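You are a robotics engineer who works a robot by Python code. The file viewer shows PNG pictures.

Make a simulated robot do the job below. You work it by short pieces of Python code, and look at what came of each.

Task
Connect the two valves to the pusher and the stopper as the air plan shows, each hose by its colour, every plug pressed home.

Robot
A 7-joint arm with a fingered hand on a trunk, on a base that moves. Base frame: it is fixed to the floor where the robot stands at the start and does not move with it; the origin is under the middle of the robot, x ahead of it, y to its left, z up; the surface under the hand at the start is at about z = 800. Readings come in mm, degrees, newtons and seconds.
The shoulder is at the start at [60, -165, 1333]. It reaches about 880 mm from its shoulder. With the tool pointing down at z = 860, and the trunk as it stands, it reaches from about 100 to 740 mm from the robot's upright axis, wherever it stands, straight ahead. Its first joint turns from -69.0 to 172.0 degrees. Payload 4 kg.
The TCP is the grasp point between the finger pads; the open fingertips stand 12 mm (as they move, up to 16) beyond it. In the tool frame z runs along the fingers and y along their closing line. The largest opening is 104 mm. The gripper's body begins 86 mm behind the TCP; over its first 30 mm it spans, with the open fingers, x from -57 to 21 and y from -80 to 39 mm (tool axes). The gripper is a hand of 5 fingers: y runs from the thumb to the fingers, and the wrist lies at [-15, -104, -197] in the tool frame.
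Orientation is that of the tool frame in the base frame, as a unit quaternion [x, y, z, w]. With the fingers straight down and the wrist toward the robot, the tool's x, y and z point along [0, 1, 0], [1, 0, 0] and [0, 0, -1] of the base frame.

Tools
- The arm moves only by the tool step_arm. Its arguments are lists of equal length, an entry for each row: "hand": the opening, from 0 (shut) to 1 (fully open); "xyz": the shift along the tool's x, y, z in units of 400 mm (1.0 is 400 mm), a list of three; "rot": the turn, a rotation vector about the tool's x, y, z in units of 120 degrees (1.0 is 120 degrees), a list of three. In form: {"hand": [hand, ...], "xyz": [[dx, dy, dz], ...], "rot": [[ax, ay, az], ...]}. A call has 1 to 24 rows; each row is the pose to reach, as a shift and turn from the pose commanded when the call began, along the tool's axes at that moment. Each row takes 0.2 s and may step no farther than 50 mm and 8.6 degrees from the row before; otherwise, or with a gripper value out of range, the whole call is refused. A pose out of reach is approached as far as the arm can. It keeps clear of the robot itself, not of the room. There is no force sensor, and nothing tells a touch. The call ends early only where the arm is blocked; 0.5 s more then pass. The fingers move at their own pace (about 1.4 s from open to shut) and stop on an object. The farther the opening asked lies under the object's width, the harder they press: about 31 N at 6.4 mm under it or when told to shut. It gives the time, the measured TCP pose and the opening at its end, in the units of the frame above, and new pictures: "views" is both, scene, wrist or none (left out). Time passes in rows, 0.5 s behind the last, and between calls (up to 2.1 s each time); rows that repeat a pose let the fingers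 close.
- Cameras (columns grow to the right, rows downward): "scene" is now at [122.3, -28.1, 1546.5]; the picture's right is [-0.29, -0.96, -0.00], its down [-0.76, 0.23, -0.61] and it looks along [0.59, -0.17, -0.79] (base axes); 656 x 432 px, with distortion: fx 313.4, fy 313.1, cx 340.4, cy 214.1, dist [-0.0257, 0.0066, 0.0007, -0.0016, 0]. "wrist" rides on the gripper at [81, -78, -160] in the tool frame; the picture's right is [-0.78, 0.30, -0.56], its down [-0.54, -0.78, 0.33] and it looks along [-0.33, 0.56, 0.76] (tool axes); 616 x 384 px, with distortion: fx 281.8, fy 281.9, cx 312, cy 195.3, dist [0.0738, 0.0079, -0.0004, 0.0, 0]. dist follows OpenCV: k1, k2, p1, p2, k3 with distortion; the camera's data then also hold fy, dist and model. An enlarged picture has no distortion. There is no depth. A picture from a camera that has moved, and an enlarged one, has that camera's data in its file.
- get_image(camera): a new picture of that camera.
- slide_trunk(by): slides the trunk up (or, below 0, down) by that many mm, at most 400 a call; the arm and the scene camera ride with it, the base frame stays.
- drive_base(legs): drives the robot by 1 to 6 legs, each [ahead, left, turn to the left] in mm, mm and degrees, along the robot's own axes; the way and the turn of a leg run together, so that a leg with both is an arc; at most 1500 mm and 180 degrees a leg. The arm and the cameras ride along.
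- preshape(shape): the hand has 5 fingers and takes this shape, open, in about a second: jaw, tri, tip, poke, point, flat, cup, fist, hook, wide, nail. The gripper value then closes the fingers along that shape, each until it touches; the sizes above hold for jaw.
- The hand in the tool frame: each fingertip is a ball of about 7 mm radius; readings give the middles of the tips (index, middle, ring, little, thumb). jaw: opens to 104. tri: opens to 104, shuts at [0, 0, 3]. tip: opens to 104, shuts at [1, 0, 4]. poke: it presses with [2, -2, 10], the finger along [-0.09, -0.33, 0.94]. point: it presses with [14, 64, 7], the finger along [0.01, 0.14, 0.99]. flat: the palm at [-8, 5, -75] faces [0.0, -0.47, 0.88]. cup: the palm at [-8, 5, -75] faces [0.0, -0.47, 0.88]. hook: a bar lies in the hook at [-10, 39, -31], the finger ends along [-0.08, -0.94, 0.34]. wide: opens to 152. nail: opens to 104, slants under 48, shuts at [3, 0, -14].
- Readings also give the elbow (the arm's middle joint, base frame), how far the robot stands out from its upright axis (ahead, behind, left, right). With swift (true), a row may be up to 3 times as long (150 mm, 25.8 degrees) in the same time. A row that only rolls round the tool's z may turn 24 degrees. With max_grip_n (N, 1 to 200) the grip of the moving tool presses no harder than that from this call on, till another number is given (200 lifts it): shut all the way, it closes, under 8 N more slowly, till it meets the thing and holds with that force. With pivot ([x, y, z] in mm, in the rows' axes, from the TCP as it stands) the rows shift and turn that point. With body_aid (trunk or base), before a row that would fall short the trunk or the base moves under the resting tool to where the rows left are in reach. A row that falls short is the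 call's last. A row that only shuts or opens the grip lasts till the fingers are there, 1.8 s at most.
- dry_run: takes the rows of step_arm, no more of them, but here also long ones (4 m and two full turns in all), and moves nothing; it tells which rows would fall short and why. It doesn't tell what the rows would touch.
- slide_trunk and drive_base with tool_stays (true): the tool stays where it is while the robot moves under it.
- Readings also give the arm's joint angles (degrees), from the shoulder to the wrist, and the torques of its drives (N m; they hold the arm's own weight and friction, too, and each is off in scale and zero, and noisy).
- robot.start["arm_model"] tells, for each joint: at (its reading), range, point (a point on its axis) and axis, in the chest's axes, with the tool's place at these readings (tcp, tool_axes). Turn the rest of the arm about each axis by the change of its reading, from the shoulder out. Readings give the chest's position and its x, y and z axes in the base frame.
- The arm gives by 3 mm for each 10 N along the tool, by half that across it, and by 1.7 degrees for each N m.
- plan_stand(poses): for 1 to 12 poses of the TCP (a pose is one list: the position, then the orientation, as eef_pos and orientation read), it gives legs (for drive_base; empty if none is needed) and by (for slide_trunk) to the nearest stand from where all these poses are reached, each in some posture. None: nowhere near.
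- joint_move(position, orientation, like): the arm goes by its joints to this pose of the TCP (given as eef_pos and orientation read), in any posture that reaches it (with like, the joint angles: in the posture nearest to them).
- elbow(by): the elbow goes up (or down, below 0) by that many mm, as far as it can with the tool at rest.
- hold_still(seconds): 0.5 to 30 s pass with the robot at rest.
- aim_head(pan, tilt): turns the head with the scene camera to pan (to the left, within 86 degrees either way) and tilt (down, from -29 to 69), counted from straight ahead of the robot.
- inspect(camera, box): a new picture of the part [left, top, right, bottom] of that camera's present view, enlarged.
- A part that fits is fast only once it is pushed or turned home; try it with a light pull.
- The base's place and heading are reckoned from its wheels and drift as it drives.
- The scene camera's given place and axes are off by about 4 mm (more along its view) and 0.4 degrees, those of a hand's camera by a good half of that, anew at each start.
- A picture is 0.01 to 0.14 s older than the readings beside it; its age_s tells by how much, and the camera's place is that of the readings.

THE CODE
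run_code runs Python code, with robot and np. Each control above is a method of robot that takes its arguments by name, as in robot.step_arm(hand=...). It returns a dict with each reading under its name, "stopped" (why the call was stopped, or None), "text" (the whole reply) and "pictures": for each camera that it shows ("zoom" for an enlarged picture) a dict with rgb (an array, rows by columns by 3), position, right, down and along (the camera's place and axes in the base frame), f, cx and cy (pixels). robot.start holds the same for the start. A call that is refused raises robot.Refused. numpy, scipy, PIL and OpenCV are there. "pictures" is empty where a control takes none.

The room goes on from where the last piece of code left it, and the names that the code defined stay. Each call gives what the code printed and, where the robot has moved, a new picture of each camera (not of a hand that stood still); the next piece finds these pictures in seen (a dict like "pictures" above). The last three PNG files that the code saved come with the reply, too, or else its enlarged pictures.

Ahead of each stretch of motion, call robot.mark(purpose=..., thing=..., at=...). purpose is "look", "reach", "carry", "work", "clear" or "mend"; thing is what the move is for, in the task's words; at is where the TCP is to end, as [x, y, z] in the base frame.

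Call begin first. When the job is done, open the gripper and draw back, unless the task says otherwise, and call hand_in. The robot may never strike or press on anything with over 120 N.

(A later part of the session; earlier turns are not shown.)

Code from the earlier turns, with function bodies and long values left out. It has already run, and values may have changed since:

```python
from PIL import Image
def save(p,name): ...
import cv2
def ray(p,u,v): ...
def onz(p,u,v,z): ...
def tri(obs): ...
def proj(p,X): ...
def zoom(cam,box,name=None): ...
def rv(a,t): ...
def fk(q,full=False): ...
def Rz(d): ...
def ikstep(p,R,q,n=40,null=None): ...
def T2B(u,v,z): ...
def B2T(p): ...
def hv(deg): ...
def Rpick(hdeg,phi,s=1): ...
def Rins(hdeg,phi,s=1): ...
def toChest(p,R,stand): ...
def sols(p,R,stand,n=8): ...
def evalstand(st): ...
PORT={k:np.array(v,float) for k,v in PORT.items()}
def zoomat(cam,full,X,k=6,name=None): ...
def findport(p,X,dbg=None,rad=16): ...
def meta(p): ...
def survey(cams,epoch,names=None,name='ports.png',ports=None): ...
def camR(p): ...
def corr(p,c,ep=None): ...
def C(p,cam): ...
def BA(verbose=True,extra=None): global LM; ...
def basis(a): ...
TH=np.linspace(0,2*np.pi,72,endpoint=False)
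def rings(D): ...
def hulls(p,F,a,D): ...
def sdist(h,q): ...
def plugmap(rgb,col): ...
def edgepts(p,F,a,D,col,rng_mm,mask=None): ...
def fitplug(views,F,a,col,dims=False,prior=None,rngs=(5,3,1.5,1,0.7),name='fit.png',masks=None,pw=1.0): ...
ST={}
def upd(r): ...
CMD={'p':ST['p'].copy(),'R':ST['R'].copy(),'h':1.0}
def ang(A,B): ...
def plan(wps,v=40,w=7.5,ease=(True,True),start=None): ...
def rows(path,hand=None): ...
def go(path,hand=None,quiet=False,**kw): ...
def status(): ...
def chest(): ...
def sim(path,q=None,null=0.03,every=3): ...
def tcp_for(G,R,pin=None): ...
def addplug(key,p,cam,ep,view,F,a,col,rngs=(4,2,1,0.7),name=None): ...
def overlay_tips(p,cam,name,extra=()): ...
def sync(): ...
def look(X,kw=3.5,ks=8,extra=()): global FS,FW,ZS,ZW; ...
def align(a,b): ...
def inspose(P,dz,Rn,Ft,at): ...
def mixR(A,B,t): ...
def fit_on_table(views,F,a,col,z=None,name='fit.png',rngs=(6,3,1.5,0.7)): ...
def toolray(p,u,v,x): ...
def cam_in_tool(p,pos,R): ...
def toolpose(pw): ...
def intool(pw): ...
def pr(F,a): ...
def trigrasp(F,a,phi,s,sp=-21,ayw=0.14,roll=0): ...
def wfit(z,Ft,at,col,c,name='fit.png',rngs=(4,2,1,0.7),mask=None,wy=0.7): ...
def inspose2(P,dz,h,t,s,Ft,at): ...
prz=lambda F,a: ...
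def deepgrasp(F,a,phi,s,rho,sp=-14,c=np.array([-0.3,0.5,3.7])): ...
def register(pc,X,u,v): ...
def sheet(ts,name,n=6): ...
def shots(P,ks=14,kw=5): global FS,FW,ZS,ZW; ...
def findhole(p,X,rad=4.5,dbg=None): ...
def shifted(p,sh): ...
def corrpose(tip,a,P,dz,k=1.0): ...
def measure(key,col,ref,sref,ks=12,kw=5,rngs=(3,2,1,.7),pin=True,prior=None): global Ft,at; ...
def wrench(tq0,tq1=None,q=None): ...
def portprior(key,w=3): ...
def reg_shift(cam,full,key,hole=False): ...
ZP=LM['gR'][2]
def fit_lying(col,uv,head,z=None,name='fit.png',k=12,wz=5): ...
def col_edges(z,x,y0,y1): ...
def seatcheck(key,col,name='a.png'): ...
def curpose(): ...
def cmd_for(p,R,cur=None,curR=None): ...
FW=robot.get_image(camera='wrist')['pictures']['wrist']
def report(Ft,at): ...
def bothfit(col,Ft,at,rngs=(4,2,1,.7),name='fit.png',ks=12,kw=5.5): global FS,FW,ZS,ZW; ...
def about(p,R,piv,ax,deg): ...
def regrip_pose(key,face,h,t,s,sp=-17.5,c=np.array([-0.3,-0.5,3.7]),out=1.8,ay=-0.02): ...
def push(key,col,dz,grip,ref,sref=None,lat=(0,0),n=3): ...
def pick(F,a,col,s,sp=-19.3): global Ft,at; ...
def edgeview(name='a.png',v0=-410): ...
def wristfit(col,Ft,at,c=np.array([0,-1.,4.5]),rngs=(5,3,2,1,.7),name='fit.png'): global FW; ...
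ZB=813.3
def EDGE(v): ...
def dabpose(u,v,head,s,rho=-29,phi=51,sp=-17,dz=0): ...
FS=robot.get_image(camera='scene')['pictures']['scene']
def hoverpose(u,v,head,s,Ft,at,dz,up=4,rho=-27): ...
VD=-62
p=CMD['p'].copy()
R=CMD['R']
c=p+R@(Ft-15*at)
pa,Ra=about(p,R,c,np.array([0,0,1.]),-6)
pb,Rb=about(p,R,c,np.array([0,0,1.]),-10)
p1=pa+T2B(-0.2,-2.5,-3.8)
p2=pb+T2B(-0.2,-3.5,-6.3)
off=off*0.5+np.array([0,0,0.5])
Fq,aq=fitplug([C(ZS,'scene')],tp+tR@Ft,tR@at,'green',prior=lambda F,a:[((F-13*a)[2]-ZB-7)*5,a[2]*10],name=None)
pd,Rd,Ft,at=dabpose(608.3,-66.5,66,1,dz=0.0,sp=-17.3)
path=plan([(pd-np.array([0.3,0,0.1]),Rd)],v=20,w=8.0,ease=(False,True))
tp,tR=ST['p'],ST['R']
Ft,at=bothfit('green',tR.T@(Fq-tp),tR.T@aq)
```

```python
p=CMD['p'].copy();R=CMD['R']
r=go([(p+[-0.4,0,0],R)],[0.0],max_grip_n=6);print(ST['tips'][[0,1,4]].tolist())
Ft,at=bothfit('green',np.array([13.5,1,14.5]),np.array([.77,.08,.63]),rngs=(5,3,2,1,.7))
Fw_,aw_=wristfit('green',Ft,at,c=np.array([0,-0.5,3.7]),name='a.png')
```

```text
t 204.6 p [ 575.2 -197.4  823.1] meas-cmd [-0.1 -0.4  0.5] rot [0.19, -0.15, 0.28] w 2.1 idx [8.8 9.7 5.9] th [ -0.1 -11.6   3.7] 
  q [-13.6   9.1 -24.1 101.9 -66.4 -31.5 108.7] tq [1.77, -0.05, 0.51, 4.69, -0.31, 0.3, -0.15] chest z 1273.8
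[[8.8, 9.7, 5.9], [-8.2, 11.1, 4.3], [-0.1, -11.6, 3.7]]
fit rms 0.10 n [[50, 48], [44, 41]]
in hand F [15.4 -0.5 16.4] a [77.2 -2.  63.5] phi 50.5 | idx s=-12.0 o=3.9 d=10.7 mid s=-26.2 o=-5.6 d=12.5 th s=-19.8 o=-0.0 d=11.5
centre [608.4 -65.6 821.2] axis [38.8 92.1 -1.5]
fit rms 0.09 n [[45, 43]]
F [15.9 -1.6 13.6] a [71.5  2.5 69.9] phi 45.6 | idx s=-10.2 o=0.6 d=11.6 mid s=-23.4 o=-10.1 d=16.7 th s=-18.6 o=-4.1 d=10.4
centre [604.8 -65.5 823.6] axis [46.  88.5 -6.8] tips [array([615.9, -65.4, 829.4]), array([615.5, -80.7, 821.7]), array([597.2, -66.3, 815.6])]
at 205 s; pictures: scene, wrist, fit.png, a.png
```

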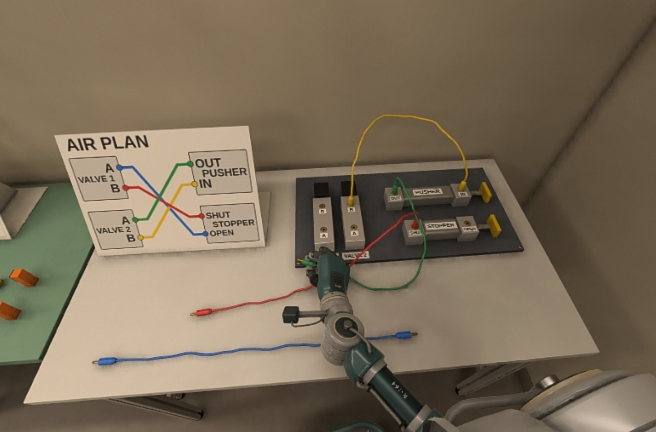

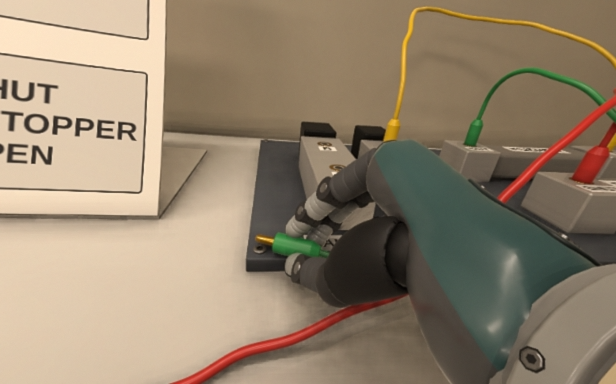

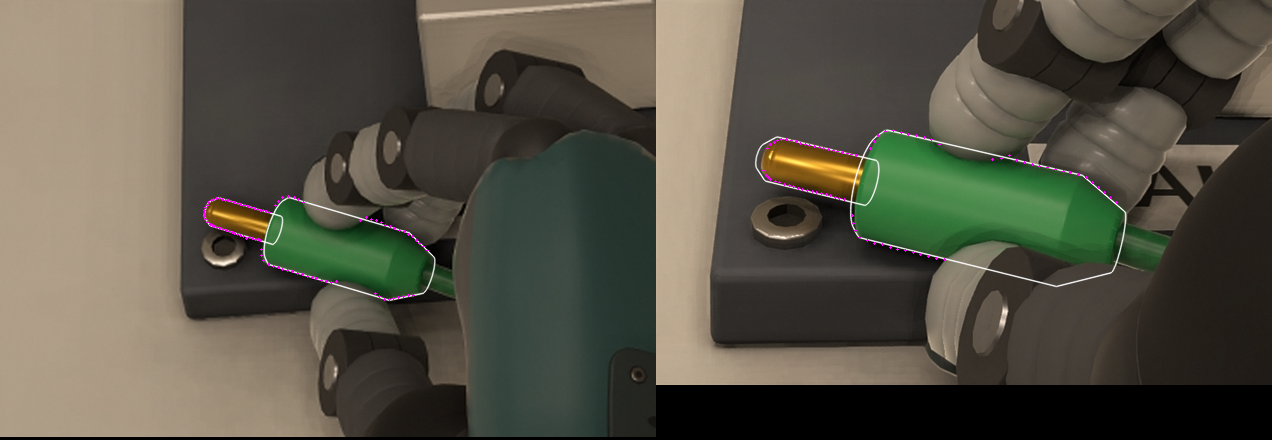

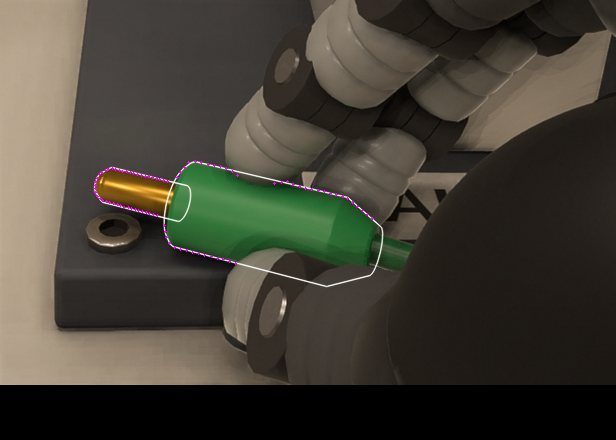

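```python
Ft=np.array([15.3,-0.8,15.6]);at=np.array([.76,0,.65]);at/=np.linalg.norm(at)
pi_,Ri=inspose2(PORT['V2A'],10,-80,49.5,1,Ft,at)
p=CMD['p'].copy();R=CMD['R'];print(B2T(pi_),ang(R,Ri))
wps=[(p+T2B(-2,0,25),R),(T2B(622,-90,905),mixR(R,Ri,.35)),(T2B(672,-150,968),mixR(R,Ri,.8)),(T2B(686,-176,945),Ri),(pi_,Ri)]
path=plan(wps,v=32,w=7.8);print(len(path))
d=robot.dry_run(**rows(path,0.0));print(d['text'][:600])
print(np.array([np.r_[B2T(pp+RR@(Ft+15*at)),B2T(pp+RR@np.array([81,-78,-160.])),B2T(pp+RR@np.array([10,70,-60.]))] for pp,RR in path]))
```

```text
[ 682.7 -179.1  898.9] 88.83399776907912
16
every row is in reach
fingertips at the last pose, as now bent (base frame): [[640.0, -319.0, 888.0], [640.0, -330.0, 901.0], [624.0, -288.0, 958.0], [624.0, -292.0, 969.0], [618.0, -323.0, 895.0]]
[[ 618.9  -36.7  830.2  448.1  -41.9  948.8  623.7 -111.7  913.5]
 [ 619.8  -39.1  848.5  451.7  -38.1  971.   626.7 -109.3  935.7]
 [ 623.9  -44.8  858.1  461.9  -29.6  987.6  635.7 -103.9  952.7]
 [ 627.8  -50.8  867.2  471.9  -21.1 1001.6  644.6  -98.3  967.3]
 [ 631.6  -57.4  876.4  481.8  -12.6 1013.7  653.4  -92.7  980.6]
 [ 636.6  -66.6  885.6  493.2   -6.2 1023.6  663.7  -89.1  992. ]
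 [ 644.2  -80.   893.7  506.8   -4.3 1030.3  676.5  -89.7 1000.6]
 [ 652.   -94.5  902.2  520.6   -3.4 1035.3  689.4  -91.  1007.9]
 [ 659.5 -109.   911.1  533.7   -3.3 1038.7  701.9  -93.  1013.7]
 [ 667.  -123.8  920.5  546.4   -4.2 1040.6  714.   -95.6 1018.4]
 [ 674.3 -139.   928.9  558.4   -6.4 1039.5  725.6  -99.2 1020.3]
 [ 679.1 -154.   923.7  567.3   -9.7 1023.3  734.3 -103.5 1007.2]
 [ 683.2 -169.2  913.5  574.8  -14.4 1000.5  741.7 -108.9  987.7]
 [ 684.1 -179.2  889.1  577.5  -19.2  968.3  744.5 -113.7  957.3]
 [ 682.7 -180.6  869.1  576.1  -20.5  948.2  743.1 -115.1  937.3]
 [ 682.2 -181.1  862.1  575.6  -21.   941.2  742.6 -115.6  930.2]]
at 205 s; pictures: scene, wrist
```

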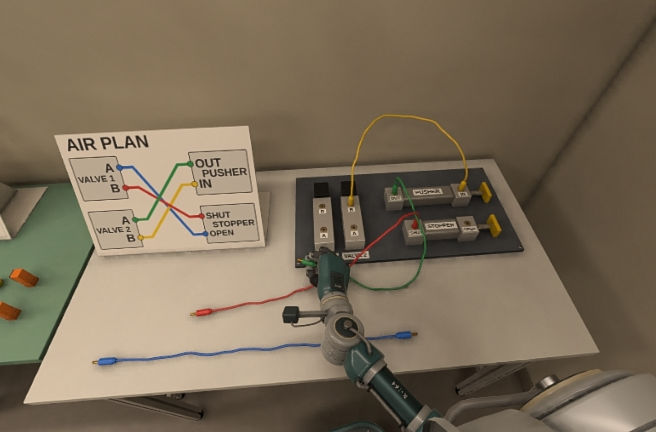

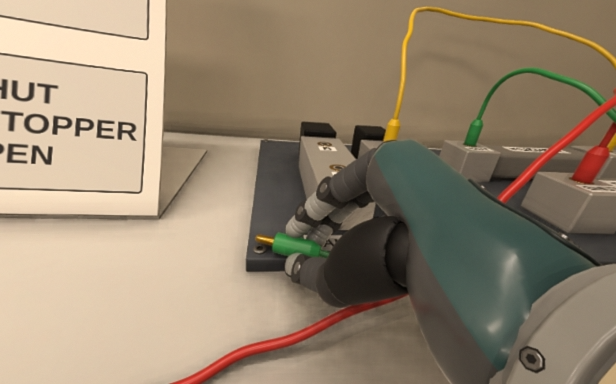

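```python
robot.mark(purpose='carry',thing='green plug to valve 2 port A',at=pi_.tolist())
r=go(path,0.0,max_grip_n=7);print(ST['tips'][[0,1,4]].tolist())
tip,a=measure('V2A','green','V2A',None,rngs=(6,4,2,1,.7));report(Ft,at)
```

```text
t 208.9 p [ 629.7 -320.7  898. ] meas-cmd [ 0.8 -0.3 -0.9] rot [-0.11, 0.18, 0.17] w 1.5 idx [9.1 8.1 4.6] th [ -1.5 -13.2   3.7] 
  q [ 25.7  17.  -43.   96.  -29.8 -98.3  16.7] tq [8.89, 0.86, 3.39, 4.43, -0.82, 0.29, 0.0] chest z 1272.0
[[9.1, 8.1, 4.6], [-8.2, 11.1, 4.3], [-1.5, -13.2, 3.7]]
fit rms 0.10 n [[22, 8], [43, 45]]
shifts [0. 0. 0.] [-0.7 -0.4 -0.1] tip-port [ 0.7 -4.2  9.1] face-port [ 1.3 -3.6 24. ] axis [ -3.8  -4.3 -99.8] in hand [13.  -0.  19.9] [73.7 -4.2 67.4]
in hand F [13.  -0.  19.9] a [73.7 -4.2 67.4] phi 47.6 | idx s=-13.5 o=8.7 d=11.5 mid s=-26.6 o=-2.8 d=10.4 th s=-21.0 o=2.2 d=14.2
at 209 s; pictures: scene, wrist, fit.png
```

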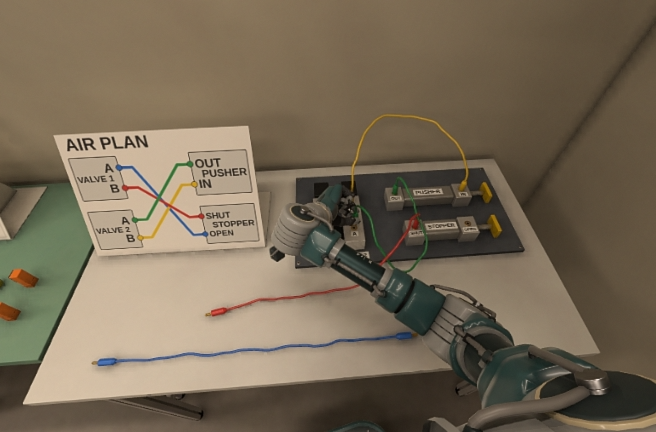

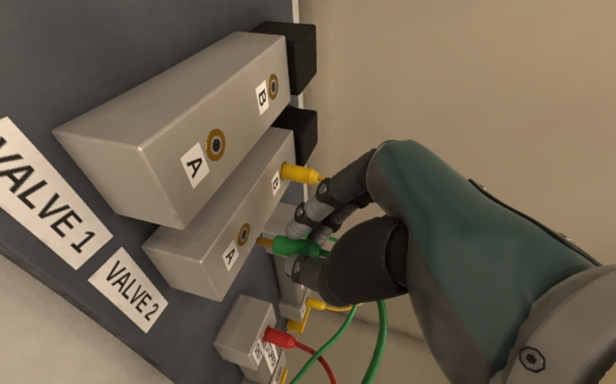

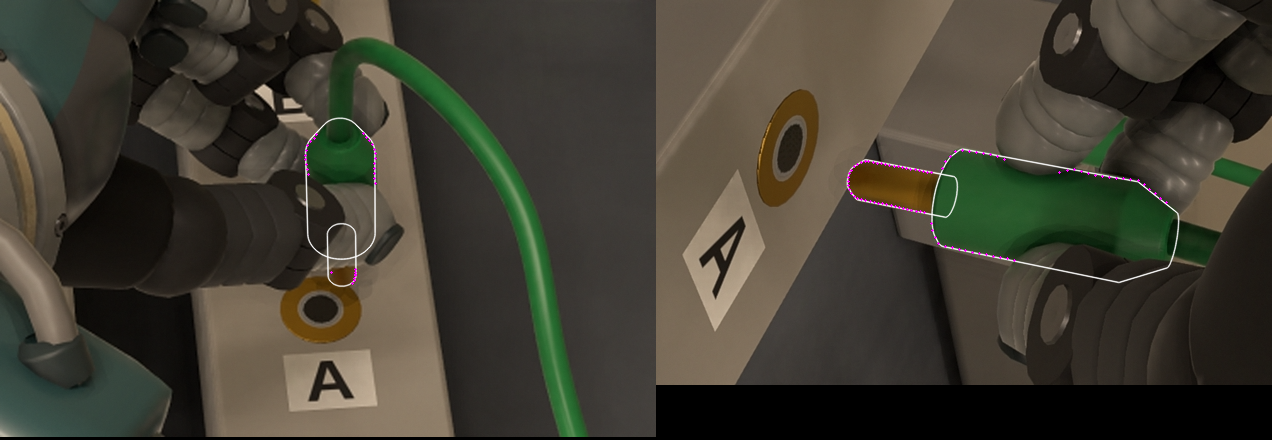

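```python
tip,a=measure('V2A','green','V2A','V2A');report(Ft,at)
robot.mark(purpose='work',thing='green plug into valve 2 port A',at=(CMD['p']+[0,3,-24]).tolist())
pz,Rz_=corrpose(tip,a,PORT['V2A'],1.8)
print(B2T(pz-CMD['p']),ang(Rz_,CMD['R']))
r=go([((CMD['p']*.3+pz*.7)+[0,0,1],mixR(CMD['R'],Rz_,.75)),(pz,Rz_)],max_grip_n=7)
tip,a=measure('V2A','green','V2A','V2A');report(Ft,at)
```

```text
fit rms 0.11 n [[22, 7], [43, 45]]
shifts [-0.3  0.4 -0.3] [-0.7 -0.4 -0.1] tip-port [ 0.4 -3.8  9.4] face-port [ 1.  -3.2 24.2] axis [ -3.8  -4.3 -99.8] in hand [13.1 -0.2 19.4] [73.7 -4.2 67.4]
in hand F [13.1 -0.2 19.4] a [73.7 -4.2 67.4] phi 47.6 | idx s=-13.3 o=8.2 d=11.3 mid s=-26.4 o=-3.3 d=10.7 th s=-20.8 o=1.7 d=14.0
[-1.9  2.2 -7.4] 3.2852019373500765
t 209.7 p [ 627.6 -317.5  891.8] meas-cmd [0.1 0.3 0.3] rot [-0.16, 0.24, 0.09] w 1.5 idx [9.1 8.1 4.6] th [ -1.5 -13.2   3.7] 
  q [ 24.1  17.3 -42.7  96.8 -30.6 -96.2  19.8] tq [8.94, 0.2, 3.19, 3.97, -0.8, 0.34, 0.02] chest z 1272.0
reg off [-5.  -3.4 -2.5]
fit rms 0.10 n [[13, 0], [43, 30]]
shifts [0. 0. 0.] [-2.3 -1.7  0. ] tip-port [-1.4 -2.   1.7] face-port [-1.7 -1.5 16.5] axis [  2.2  -3.3 -99.9] in hand [13.4 -0.6 18.5] [71.3 -2.5 70.1]
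in hand F [13.4 -0.6 18.5] a [71.3 -2.5 70.1] phi 45.5 | idx s=-13.0 o=6.9 d=10.8 mid s=-25.6 o=-5.0 d=12.2 th s=-20.6 o=0.1 d=13.1
at 210 s; pictures: scene, wrist, fit.png
```

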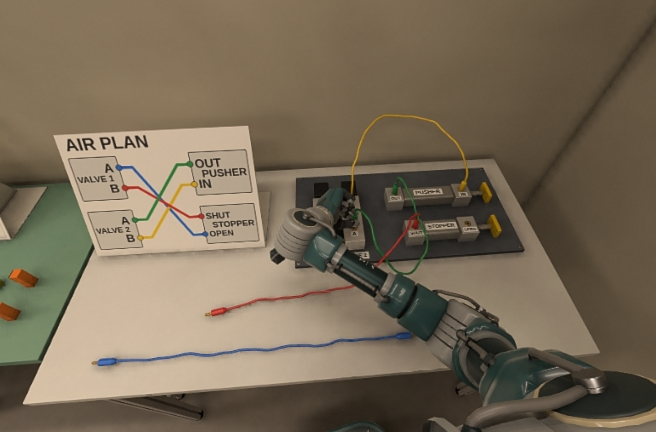

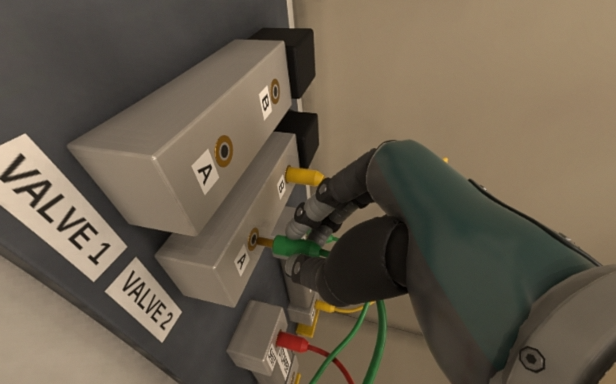

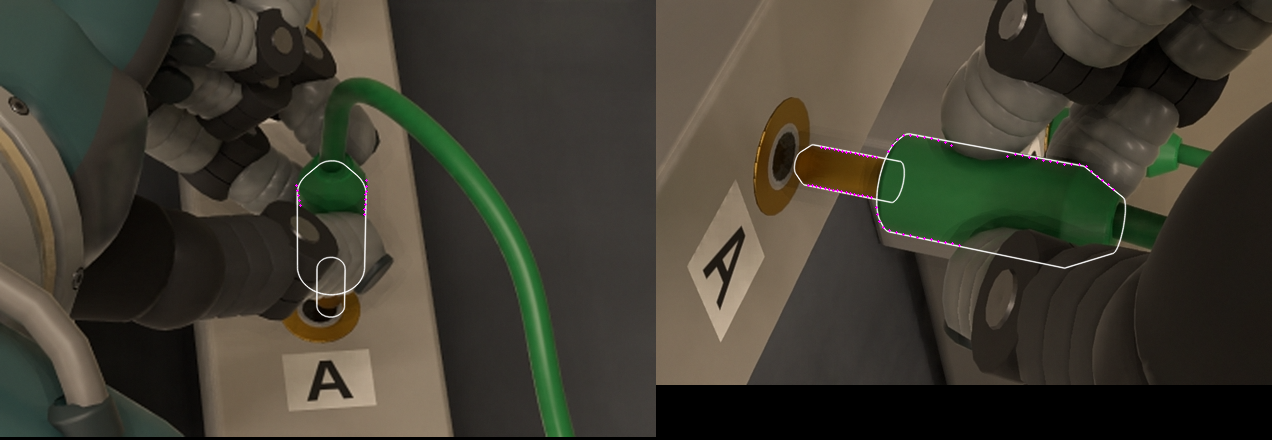

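```python
tip,a=measure('V2A','green','V1A','OPEN');report(Ft,at)
v=C(ZW,'wrist');shw=reg_shift('wrist',FW,'V1A');v=shifted(v,shw)
z=zoomat('wrist',FW,PORT['V2A']+[0,0,3],12);vv=shifted(C(z,'wrist'),shw);im=np.clip(z['rgb']*1.8,0,255).astype(np.uint8)
c=np.stack([np.cos(TH),np.sin(TH),0*TH],1)
for rr in (3.2,8): cv2.polylines(im,[np.round(proj(vv,PORT['V2A']+c*rr)*8).astype(np.int32)],True,(0,255,255),1,cv2.LINE_AA,3)
Image.fromarray(im).save('a.png')
z=zoomat('scene',FS,PORT['V2A']+[0,0,3],24);im=np.clip(z['rgb']*2.5,0,255).astype(np.uint8);Image.fromarray(im).save('b.png')
```

```text
fit rms 0.09 n [[21, 0], [43, 33]]
shifts [-0.  -0.2  0.1] [-0.4 -1.1  0.6] tip-port [ 0.9 -2.2  1.8] face-port [ 0.7 -1.8 16.7] axis [   1.7   -2.5 -100. ] in hand [13.1 -0.2 19.4] [71.8 -2.9 69.5]
in hand F [13.1 -0.2 19.4] a [71.8 -2.9 69.5] phi 46.0 | idx s=-13.4 o=7.8 d=11.2 mid s=-26.1 o=-4.0 d=11.3 th s=-21.0 o=1.1 d=13.6
at 210 s; pictures: fit.png, a.png, b.png
```

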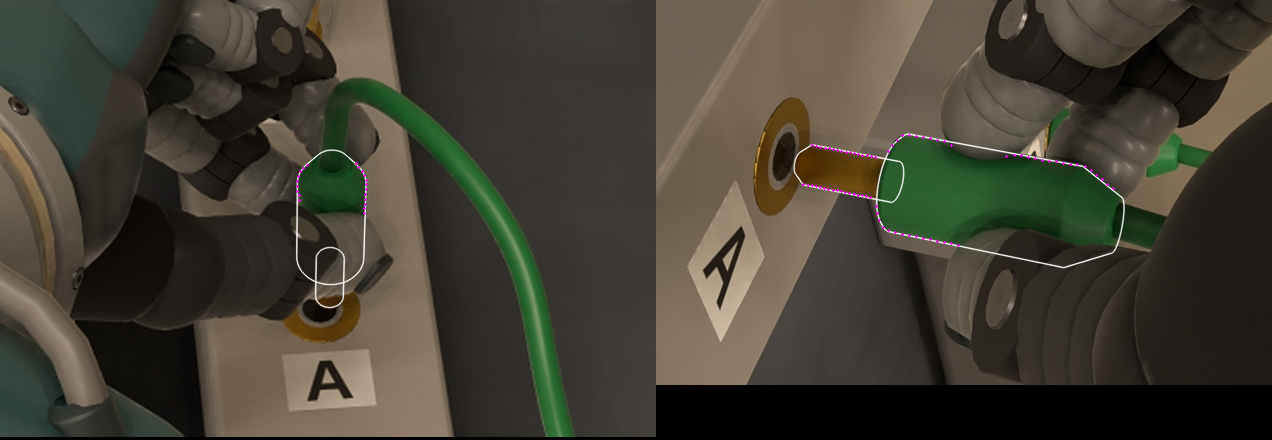

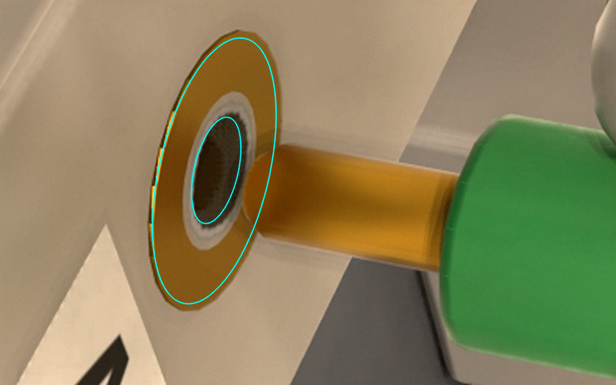

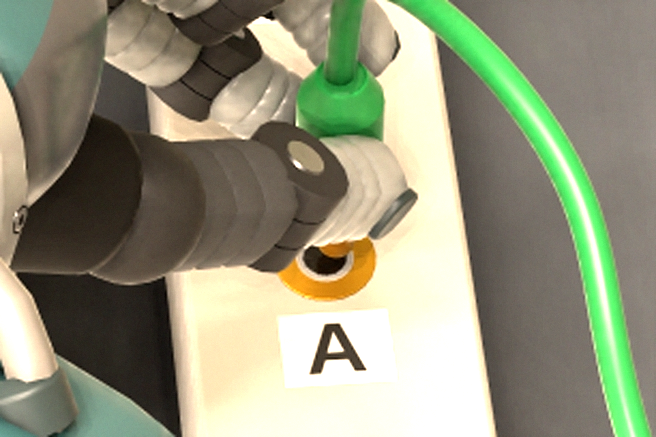

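```python
h0=ST['r']['joint torques']
p=CMD['p'].copy();R=CMD['R']
r=go([(p+T2B(-0.4,1.8,-0.3),R),(p+T2B(-0.4,1.8,-2.2),R),(p+T2B(-0.3,1.6,-5.2),R)],max_grip_n=7);wrench(h0)
tip,a=measure('V2A','green','V1A','OPEN',pin=True);report(Ft,at)
```

```text
t 210.6 p [ 628.2 -315.8  886.7] meas-cmd [0.6 0.4 0.4] rot [-0.24, 0.17, 0.12] w 1.5 idx [9.1 8.1 4.6] th [ -1.5 -13.2   3.7] 
  q [ 23.9  17.  -43.   96.  -31.  -95.7  20.4] tq [8.39, 0.41, 3.5, 3.53, -0.71, 0.35, 0.07] chest z 1272.0
force by hand (u,v,z) [ 0.73 -0.49 -1.33] resid [-0.14 -0.12  0.26  0.04 -0.02 -0.    0.03] | with moment [ 0.57 -0.62 -1.27] [ 0.05 -0.03  0.  ]
fit rms 0.07 n [[24, 0], [43, 18]]
shifts [ 0.  -0.1  0.1] [ 0.2  0.5 -0.3] tip-port [ 0.4 -0.4 -3.4] face-port [ 0.2 -0.1 11.5] axis [   1.2   -2.3 -100. ] in hand [12.9 -0.3 19.4] [72.  -3.4 69.3]
in hand F [12.9 -0.3 19.4] a [72.  -3.4 69.3] phi 46.1 | idx s=-13.3 o=8.0 d=11.3 mid s=-26.0 o=-3.7 d=11.1 th s=-20.8 o=1.3 d=13.7
at 211 s; pictures: scene, wrist, fit.png
```

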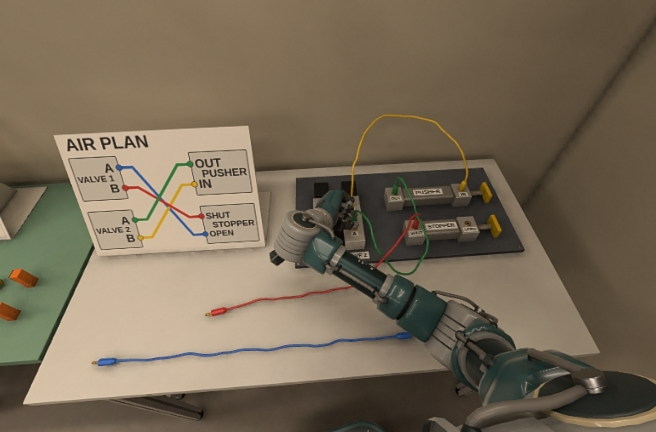

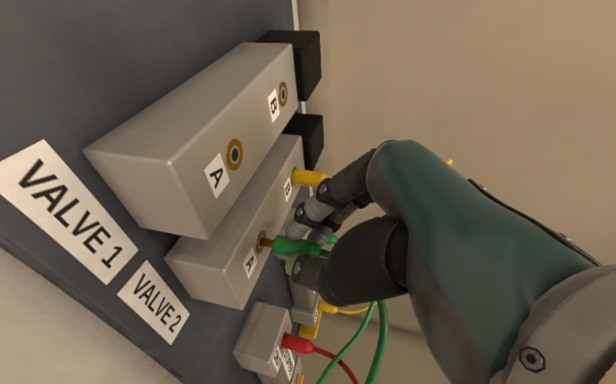

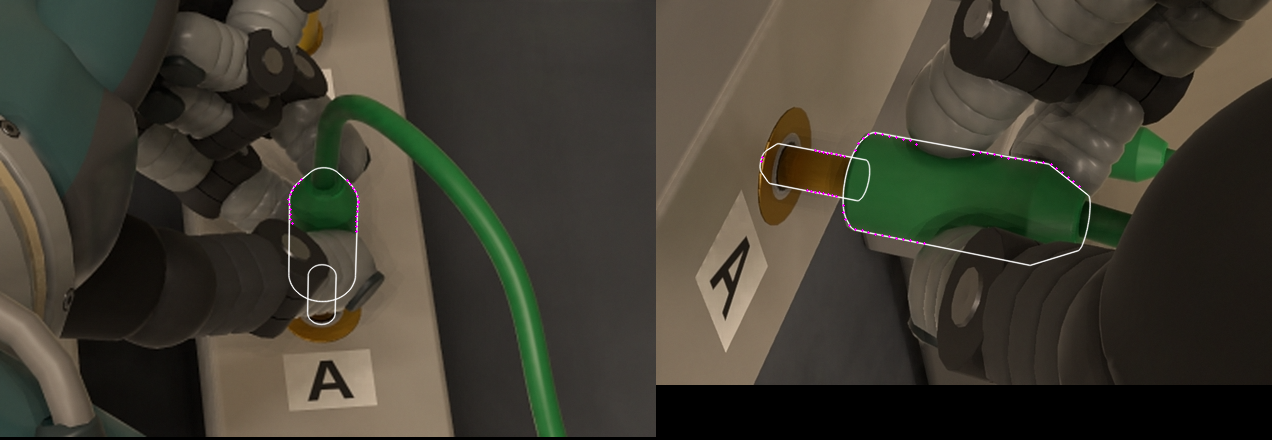

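```python
tip,a=push('V2A','green',-9,11,'V1A','OPEN',lat=(-0.3,-0.9),n=4)
```

```text
t 212.0 p [ 628.6 -316.4  878.7] meas-cmd [1.5 0.6 1.4] rot [-0.18, -0.21, 0.28] w 2.4 idx [10.1  7.9  5. ] th [ -1.2 -11.9   3. ] 
  q [ 23.5  17.  -43.1  95.1 -31.3 -94.5  21.3] tq [7.01, 0.26, 2.78, 2.9, -0.11, 0.1, 0.15] chest z 1273.1
force by hand (u,v,z) [-0.5  -0.28 -3.77] resid [ 0.12  0.02  0.12  0.03  0.02 -0.05  0.07] | with moment [-0.4  -0.35 -3.57] [ 0.08  0.05 -0.07]
[[10.1, 7.9, 5.0], [-8.2, 11.1, 4.3], [-1.2, -11.9, 3.0]]
fit rms 0.09 n [[24, 0], [40, 0]]
shifts [ 0.1 -0.1  0.1] [-0.4 -0.7  0.2] tip-port [ 0.1 -0.1 -9.3] face-port [0.4 0.3 5.6] axis [ -2.2  -2.5 -99.9] in hand [12.5 -1.  18.3] [72.1 -7.3 68.9]
in hand F [12.5 -1.  18.3] a [72.1 -7.3 68.9] phi 46.3 | idx s=-11.5 o=8.0 d=11.4 mid s=-25.4 o=-4.2 d=11.1 th s=-19.6 o=1.6 d=12.5
at 212 s; pictures: scene, wrist, fit.png
```

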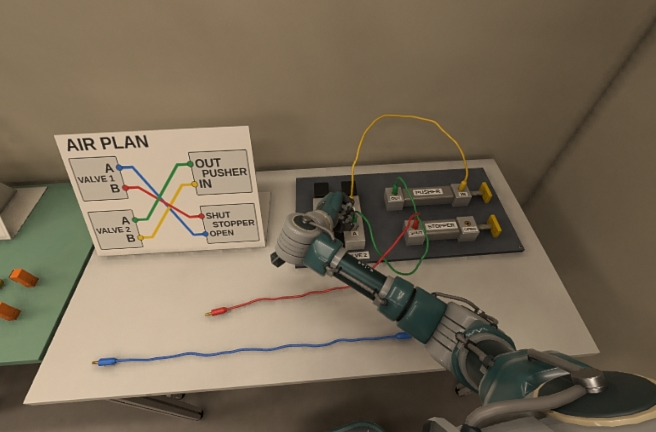

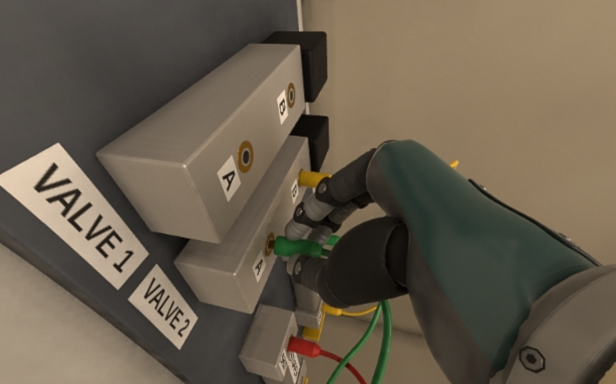

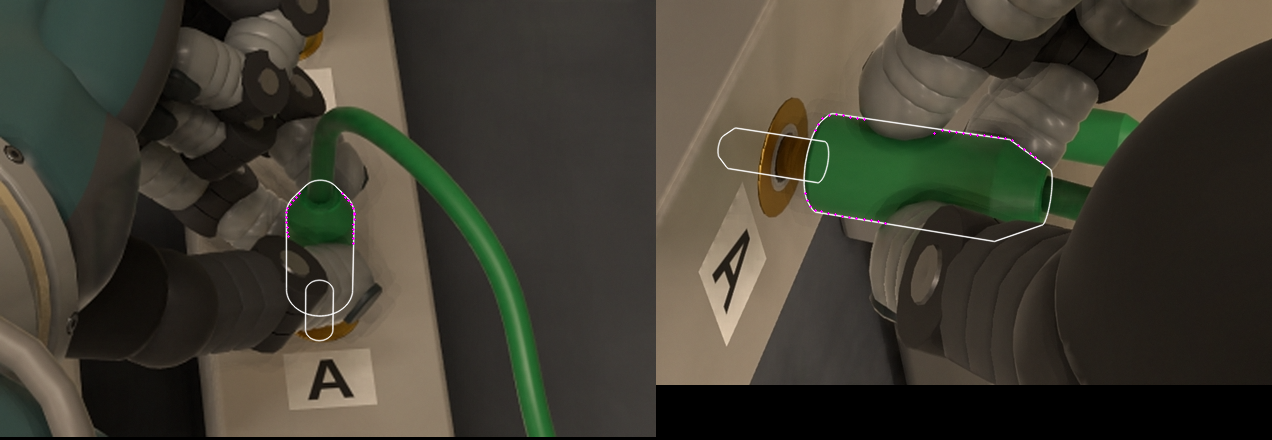

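```python
tip,a=push('V2A','green',-12.5,19,'V1A','OPEN',lat=(-2.2,-1.2),n=4)
```

```text
t 213.3 p [ 626.9 -316.1  870.2] meas-cmd [2.2 1.6 5.4] rot [-0.29, -0.53, 0.15] w 2.6 idx [9.6 7.2 4.2] th [ -4.  -11.6   3.3] 
  q [ 22.9  16.8 -43.2  93.9 -31.9 -93.3  22.5] tq [3.99, 1.29, 2.15, 1.01, 0.91, -0.38, 0.26] chest z 1273.3
force by hand (u,v,z) [-1.05 -1.92 -9.82] resid [ 0.42  0.31 -0.01  0.2   0.1  -0.1   0.12] | with moment [-1.2  -2.57 -9.04] [ 0.28  0.13 -0.01]
[[9.6, 7.2, 4.2], [-11.4, 10.7, 4.2], [-4.0, -11.6, 3.3]]
fit rms 0.11 n [[23, 0], [25, 0]]
shifts [ 0.  -0.1  0.1] [-0.2  0.  -0.4] tip-port [  0.7  -0.  -15.3] face-port [ 0.6  0.2 -0.4] axis [   0.5   -1.5 -100. ] in hand [ 9.9  0.2 17. ] [72.7 -5.  68.5]
in hand F [ 9.9  0.2 17. ] a [72.7 -5.  68.5] phi 46.7 | idx s=-9.3 o=9.1 d=11.2 mid s=-24.8 o=-5.3 d=10.7 th s=-18.9 o=0.4 d=12.7
at 213 s; pictures: scene, wrist, fit.png
```

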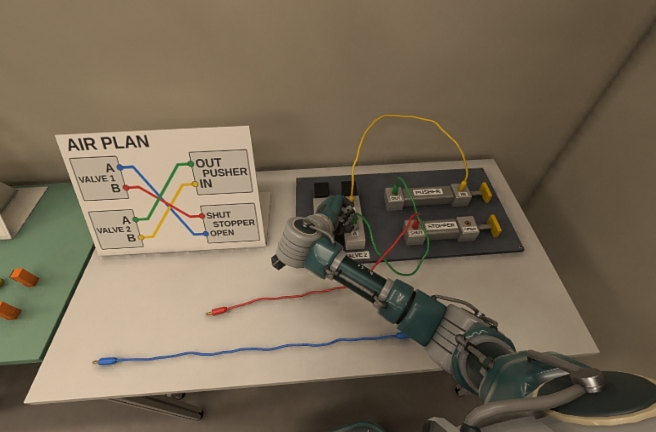

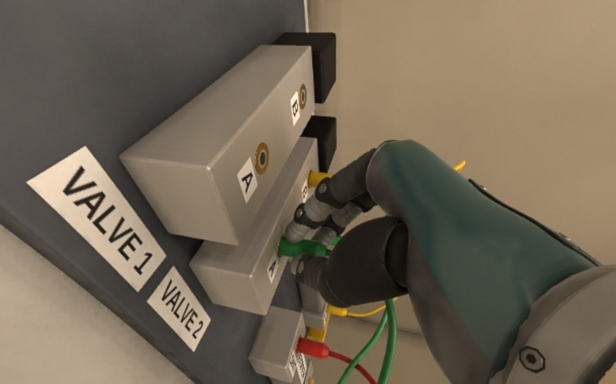

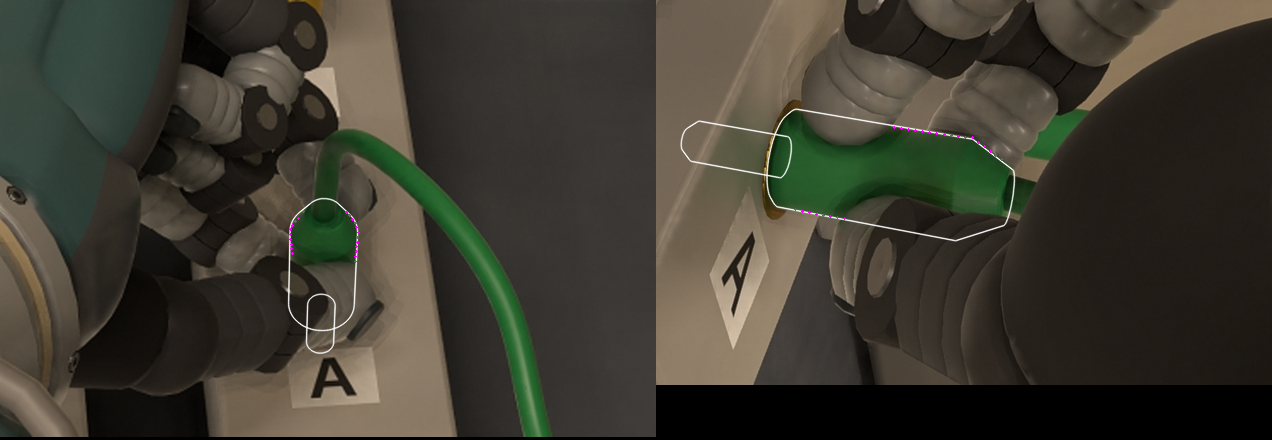

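```python
p=CMD['p'].copy();R=CMD['R'];pt=ST['p']+np.array([0.2,0.0,5.5])
r=go([(p+(pt-p)*k,R) for k in (.35,.7,.9,1)],max_grip_n=11);wrench(h0)
tip,a=measure('V2A','green','V1A','OPEN',pin=False,prior=portprior('V2A'));report(Ft,at)
F,a=fit_lying('red',(217,312),100,name='a.png')
fs=robot.get_image(camera='scene')['pictures']['scene'];z=zoom('scene',[300,150,480,300],'b.png')
```

```text
t 214.6 p [ 627.5 -316.8  873.7] meas-cmd [ 0.4 -0.7 -2. ] rot [-0.06, 0.05, 0.26] w 2.6 idx [9.5 8.5 3.9] th [ -0.7 -12.3   4.3] 
  q [ 23.1  16.9 -43.   94.7 -31.4 -94.2  21.5] tq [9.84, 1.51, 4.28, 4.66, -1.48, 0.2, -0.13] chest z 1273.5
force by hand (u,v,z) [ 0.32 -1.99  2.64] resid [-0.33  0.15  0.18  0.39  0.    0.09 -0.04] | with moment [-1.18 -3.5   3.32] [ 0.3  -0.12  0.45]
fit rms 0.11 n [[25, 0], [28, 0]]
shifts [ 0.1 -0.1  0.1] [-0.3 -0.1 -0.3] tip-port [  0.3  -0.1 -14.9] face-port [-0.1  0.  -0. ] axis [   2.6   -0.9 -100. ] in hand [12.2  0.3 19.2] [72.7 -1.6 68.7]
in hand F [12.2  0.3 19.2] a [72.7 -1.6 68.7] phi 46.6 | idx s=-12.6 o=9.2 d=12.2 mid s=-24.6 o=-5.1 d=11.4 th s=-19.4 o=1.9 d=13.0
fit rms 0.10 n [[74, 52]]
red F [506.2 151.  806.4] heading 101.2 az -0.03
at 215 s; pictures: scene, wrist, fit.png, a.png, b.png
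```

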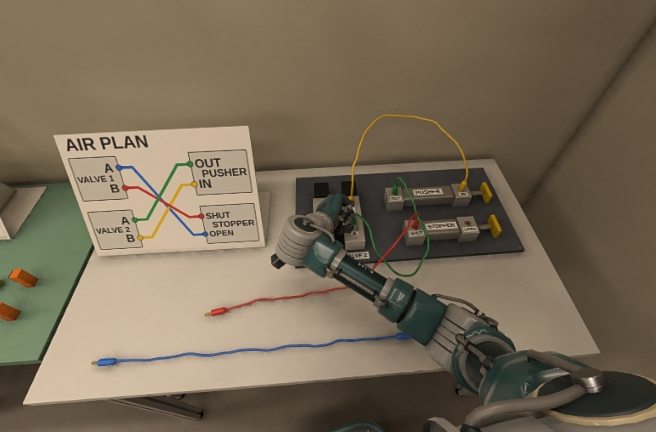

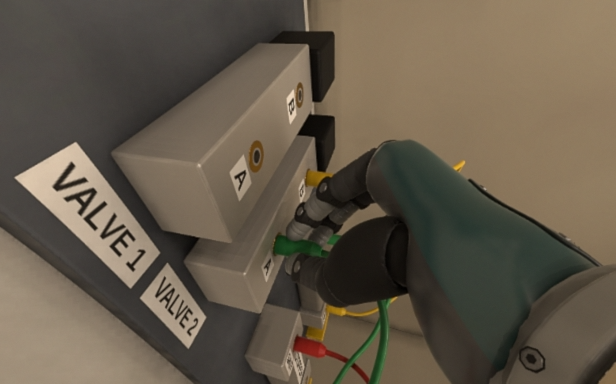

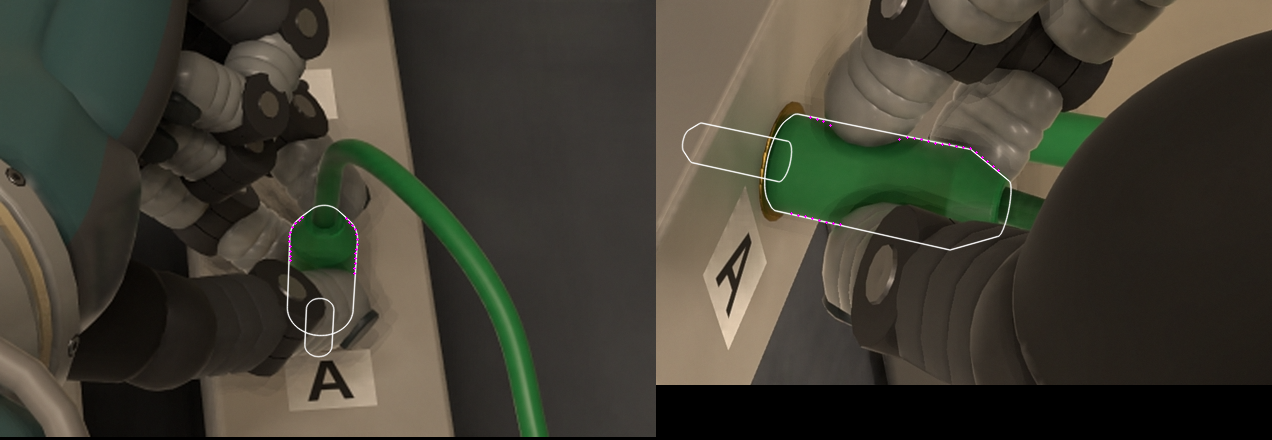

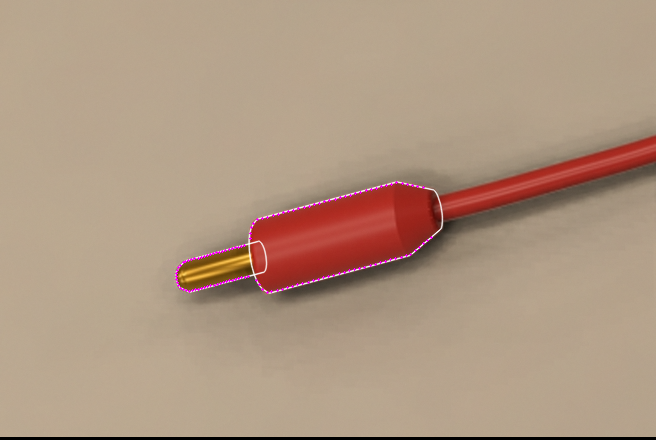

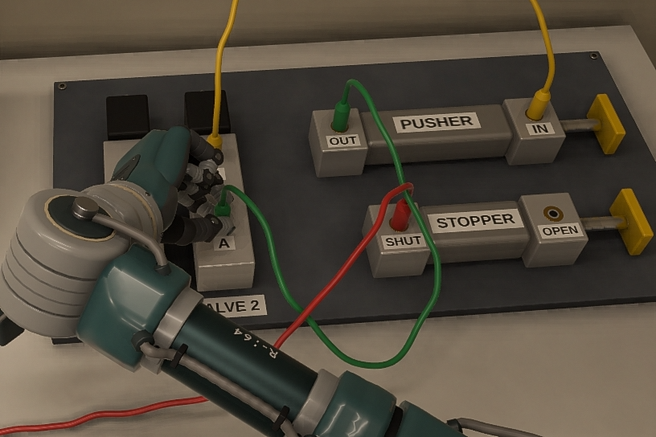

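```python
pg,Rg,Ft0,at0=trigrasp(F,a,81,1,sp=-19.3,ayw=0)
R=CMD['R']
def route(p): return [(p+T2B(-5,30,24),R),(T2B(600,-70,925),mixR(R,Rg,.45)),(pg+T2B(12,-30,55),mixR(R,Rg,.95)),(pg+[0,0,10],Rg)]
path=plan(route(ST['p']),v=44,w=8,start=(ST['p'],R));print(len(path))
d=robot.dry_run(**rows(path,0.23));print(d['text'][:100])
print(np.array([np.r_[B2T(pp),B2T(pp+RR@np.array([81,-78,-160.])),B2T(pp+RR@np.array([10,74,-60.]))] for pp,RR in path]))
if 'every row is in reach' in d['text']:
    robot.mark(purpose='clear',thing='green plug in valve 2 port A',at=(ST['p']+T2B(-5,30,24)).tolist())
    p1=CMD['p']+[0,0,-3]
    r=go([(p1,R),(p1,R)],[0.0,0.24],quiet=True);sync();p=CMD['p'].copy()
    robot.mark(purpose='reach',thing='red hose, left plug',at=pg.tolist())
    r=go(plan(route(p),v=44,w=8),0.23)
    look(pg,4,10)
    im=seatcheck('V2A','green',name='a.png')
    tp,tR=toolpose(FW);print('pose from wrist',B2T(tp),'cmd',B2T(CMD['p']),'cur',B2T(curpose()))
    Fw,aw=fitplug([C(ZW,'wrist')],F,a,'red',prior=lambda F,a:[((F-13*a)[2]-ZP-0.7)*3,a[2]*30],name='w.png')
    print(B2T(Fw),B2T(aw)*100,B2T(F))
```

```text
12
every row is in reach
fingertips at the last pose, as now bent (base frame): [[535.0, 33.0, 818.0], 
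[[ 678.3 -164.3  882.8  569.6   -8.2  928.2  740.9 -101.7  919.4]
 [ 667.8 -139.7  899.   558.7   13.7  951.7  730.3  -78.4  938. ]
 [ 644.3 -114.5  909.   534.2   29.2  982.9  706.7  -57.9  954.6]
 [ 621.   -91.   917.4  510.4   40.2 1011.2  683.4  -40.   969.1]
 [ 598.1  -62.9  921.   487.5   53.4 1032.8  660.8  -18.2  978. ]
 [ 580.6  -26.6  910.5  470.3   76.2 1035.1  643.6   12.7  971. ]
 [ 564.1   10.1  898.2  454.5   98.9 1033.7  627.5   43.9  961.6]
 [ 547.9   46.3  886.1  439.2  120.4 1030.8  611.7   74.5  951.7]
 [ 531.5   82.9  873.6  423.9  141.3 1026.1  595.9  105.1  940.9]
 [ 517.6  114.8  851.2  411.1  160.8 1008.6  582.5  132.5  919.4]
 [ 511.5  130.2  829.6  405.3  171.8  988.5  576.5  146.3  898. ]
 [ 509.2  135.8  821.3  403.2  175.9  980.6  574.4  151.3  889.8]]
t 220.2 p [527.8  23.2 821.5] meas-cmd [ 1.3 -1.   0.2] rot [0.15, 0.15, 0.04] w 22.6 idx [ 9.3 19.3  4.1] th [ -0.7 -20.1   2.7] 
  q [ 13.8  -0.6 -56.2  95.9 -22.3 -75.5  61.5] tq [6.66, -4.91, 1.63, 5.19, -0.49, 0.86, -0.05] chest z 1272.9
fit rms 0.11 n [[52, 1]]
V2A face-port [-0.1  0.  -0.4] [   2.1   -1.  -100. ]
pose from wrist [508.6 134.2 823.1] cmd [509.2 135.8 821.3] cur [509.7 134.7 822.3]
fit rms 0.05 n [[55, 51]]
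[504.8 151.3 807.5] [-20.4  97.9   0.1] [506.2 151.  806.4]
at 220 s; pictures: scene, wrist, s.png, a.png, w.png
```

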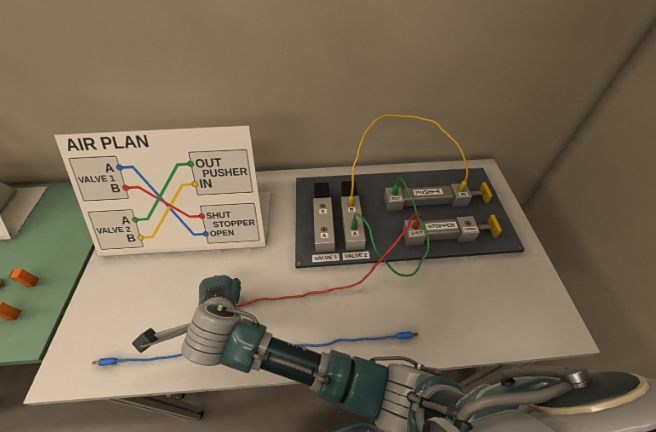

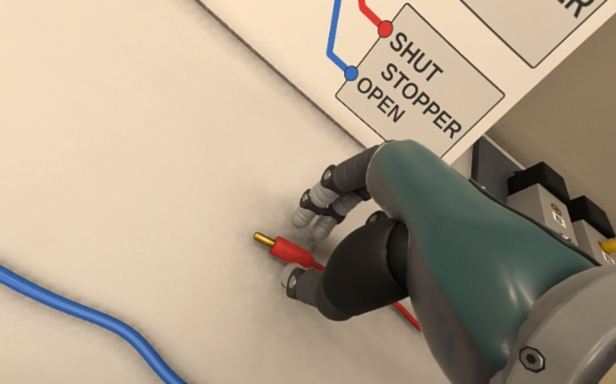

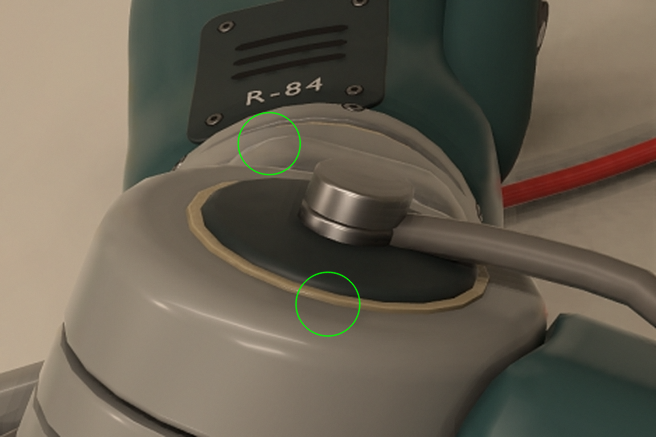

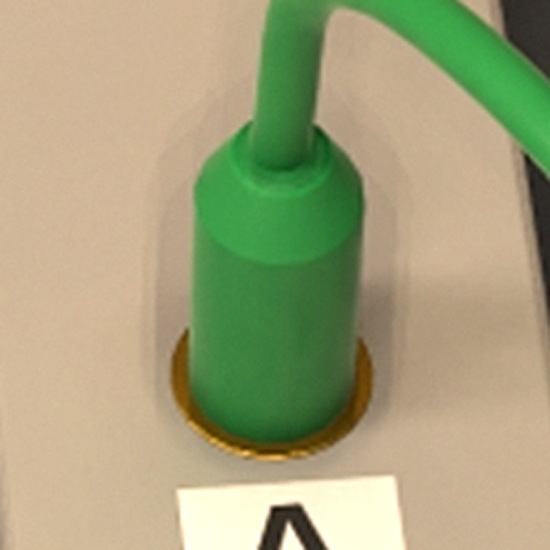

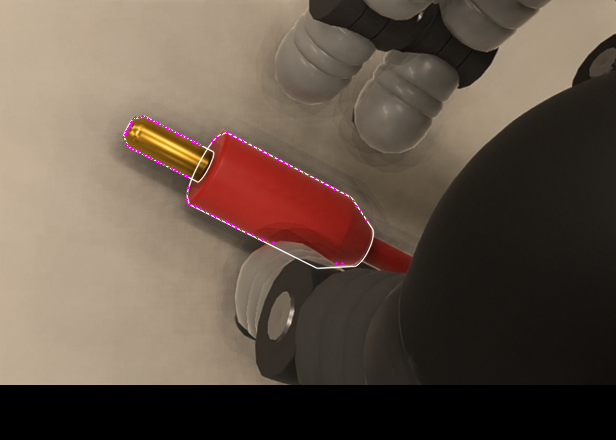

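```python
hq=ST['r']['joint torques']
Fp=Fw.copy()+T2B(0.8,0,0);Fp[2]=807.4;ap=aw.copy();ap[2]=0
Rg=pick(Fp,ap,'red',1);wrench(hq)
Ft,at=wristfit('red',Ft,at)
```

```text
to go [ -0.8   1.3 -10.5]
t 222.3 p [527.3  24.3 814. ] meas-cmd [ 1.4 -1.3  2.7] rot [-0.04, -0.19, 0.01] w 7.7 idx [8.3 9.6 3.4] th [  0.  -14.3   3.7] 
  q [ 13.2   0.  -55.9  95.1 -21.8 -72.4  62.4] tq [4.75, -3.04, 1.55, 3.76, -0.41, 0.54, -0.04] chest z 1272.6
[[8.3, 9.6, 3.4], [-8.5, 10.1, 4.5], [0.0, -14.3, 3.7]]
fit rms 0.02 n [[45, 51]]
F [13.1 -1.4 12. ] a [98.7 -3.6 15.6] phi 81.0 | idx s=-6.5 o=7.7 d=13.3 mid s=-22.9 o=4.0 d=11.5 th s=-13.8 o=6.1 d=14.7
force by hand (u,v,z) [ 0.55 -0.43 -3.93] resid [-0.59  0.31 -0.08  0.29 -0.1   0.13  0.08] | with moment [-1.13 -2.42 -4.08] [ 0.49 -0.45  0.05]
fit rms 0.02 n [[45, 51]]
F [13.1 -1.5 11.9] a [98.7 -3.7 15.5] phi 81.1 | idx s=-6.5 o=7.7 d=13.3 mid s=-22.9 o=4.0 d=11.5 th s=-13.8 o=6.1 d=14.7
centre [509.1 136.  804.7] axis [-24.1  97.   -0.1] tips [array([516.6, 146.6, 813.5]), array([520.9, 130.8, 809.9]), array([495.2, 133.8, 809.3])]
at 222 s; pictures: scene, wrist, a.png, fit.png
```

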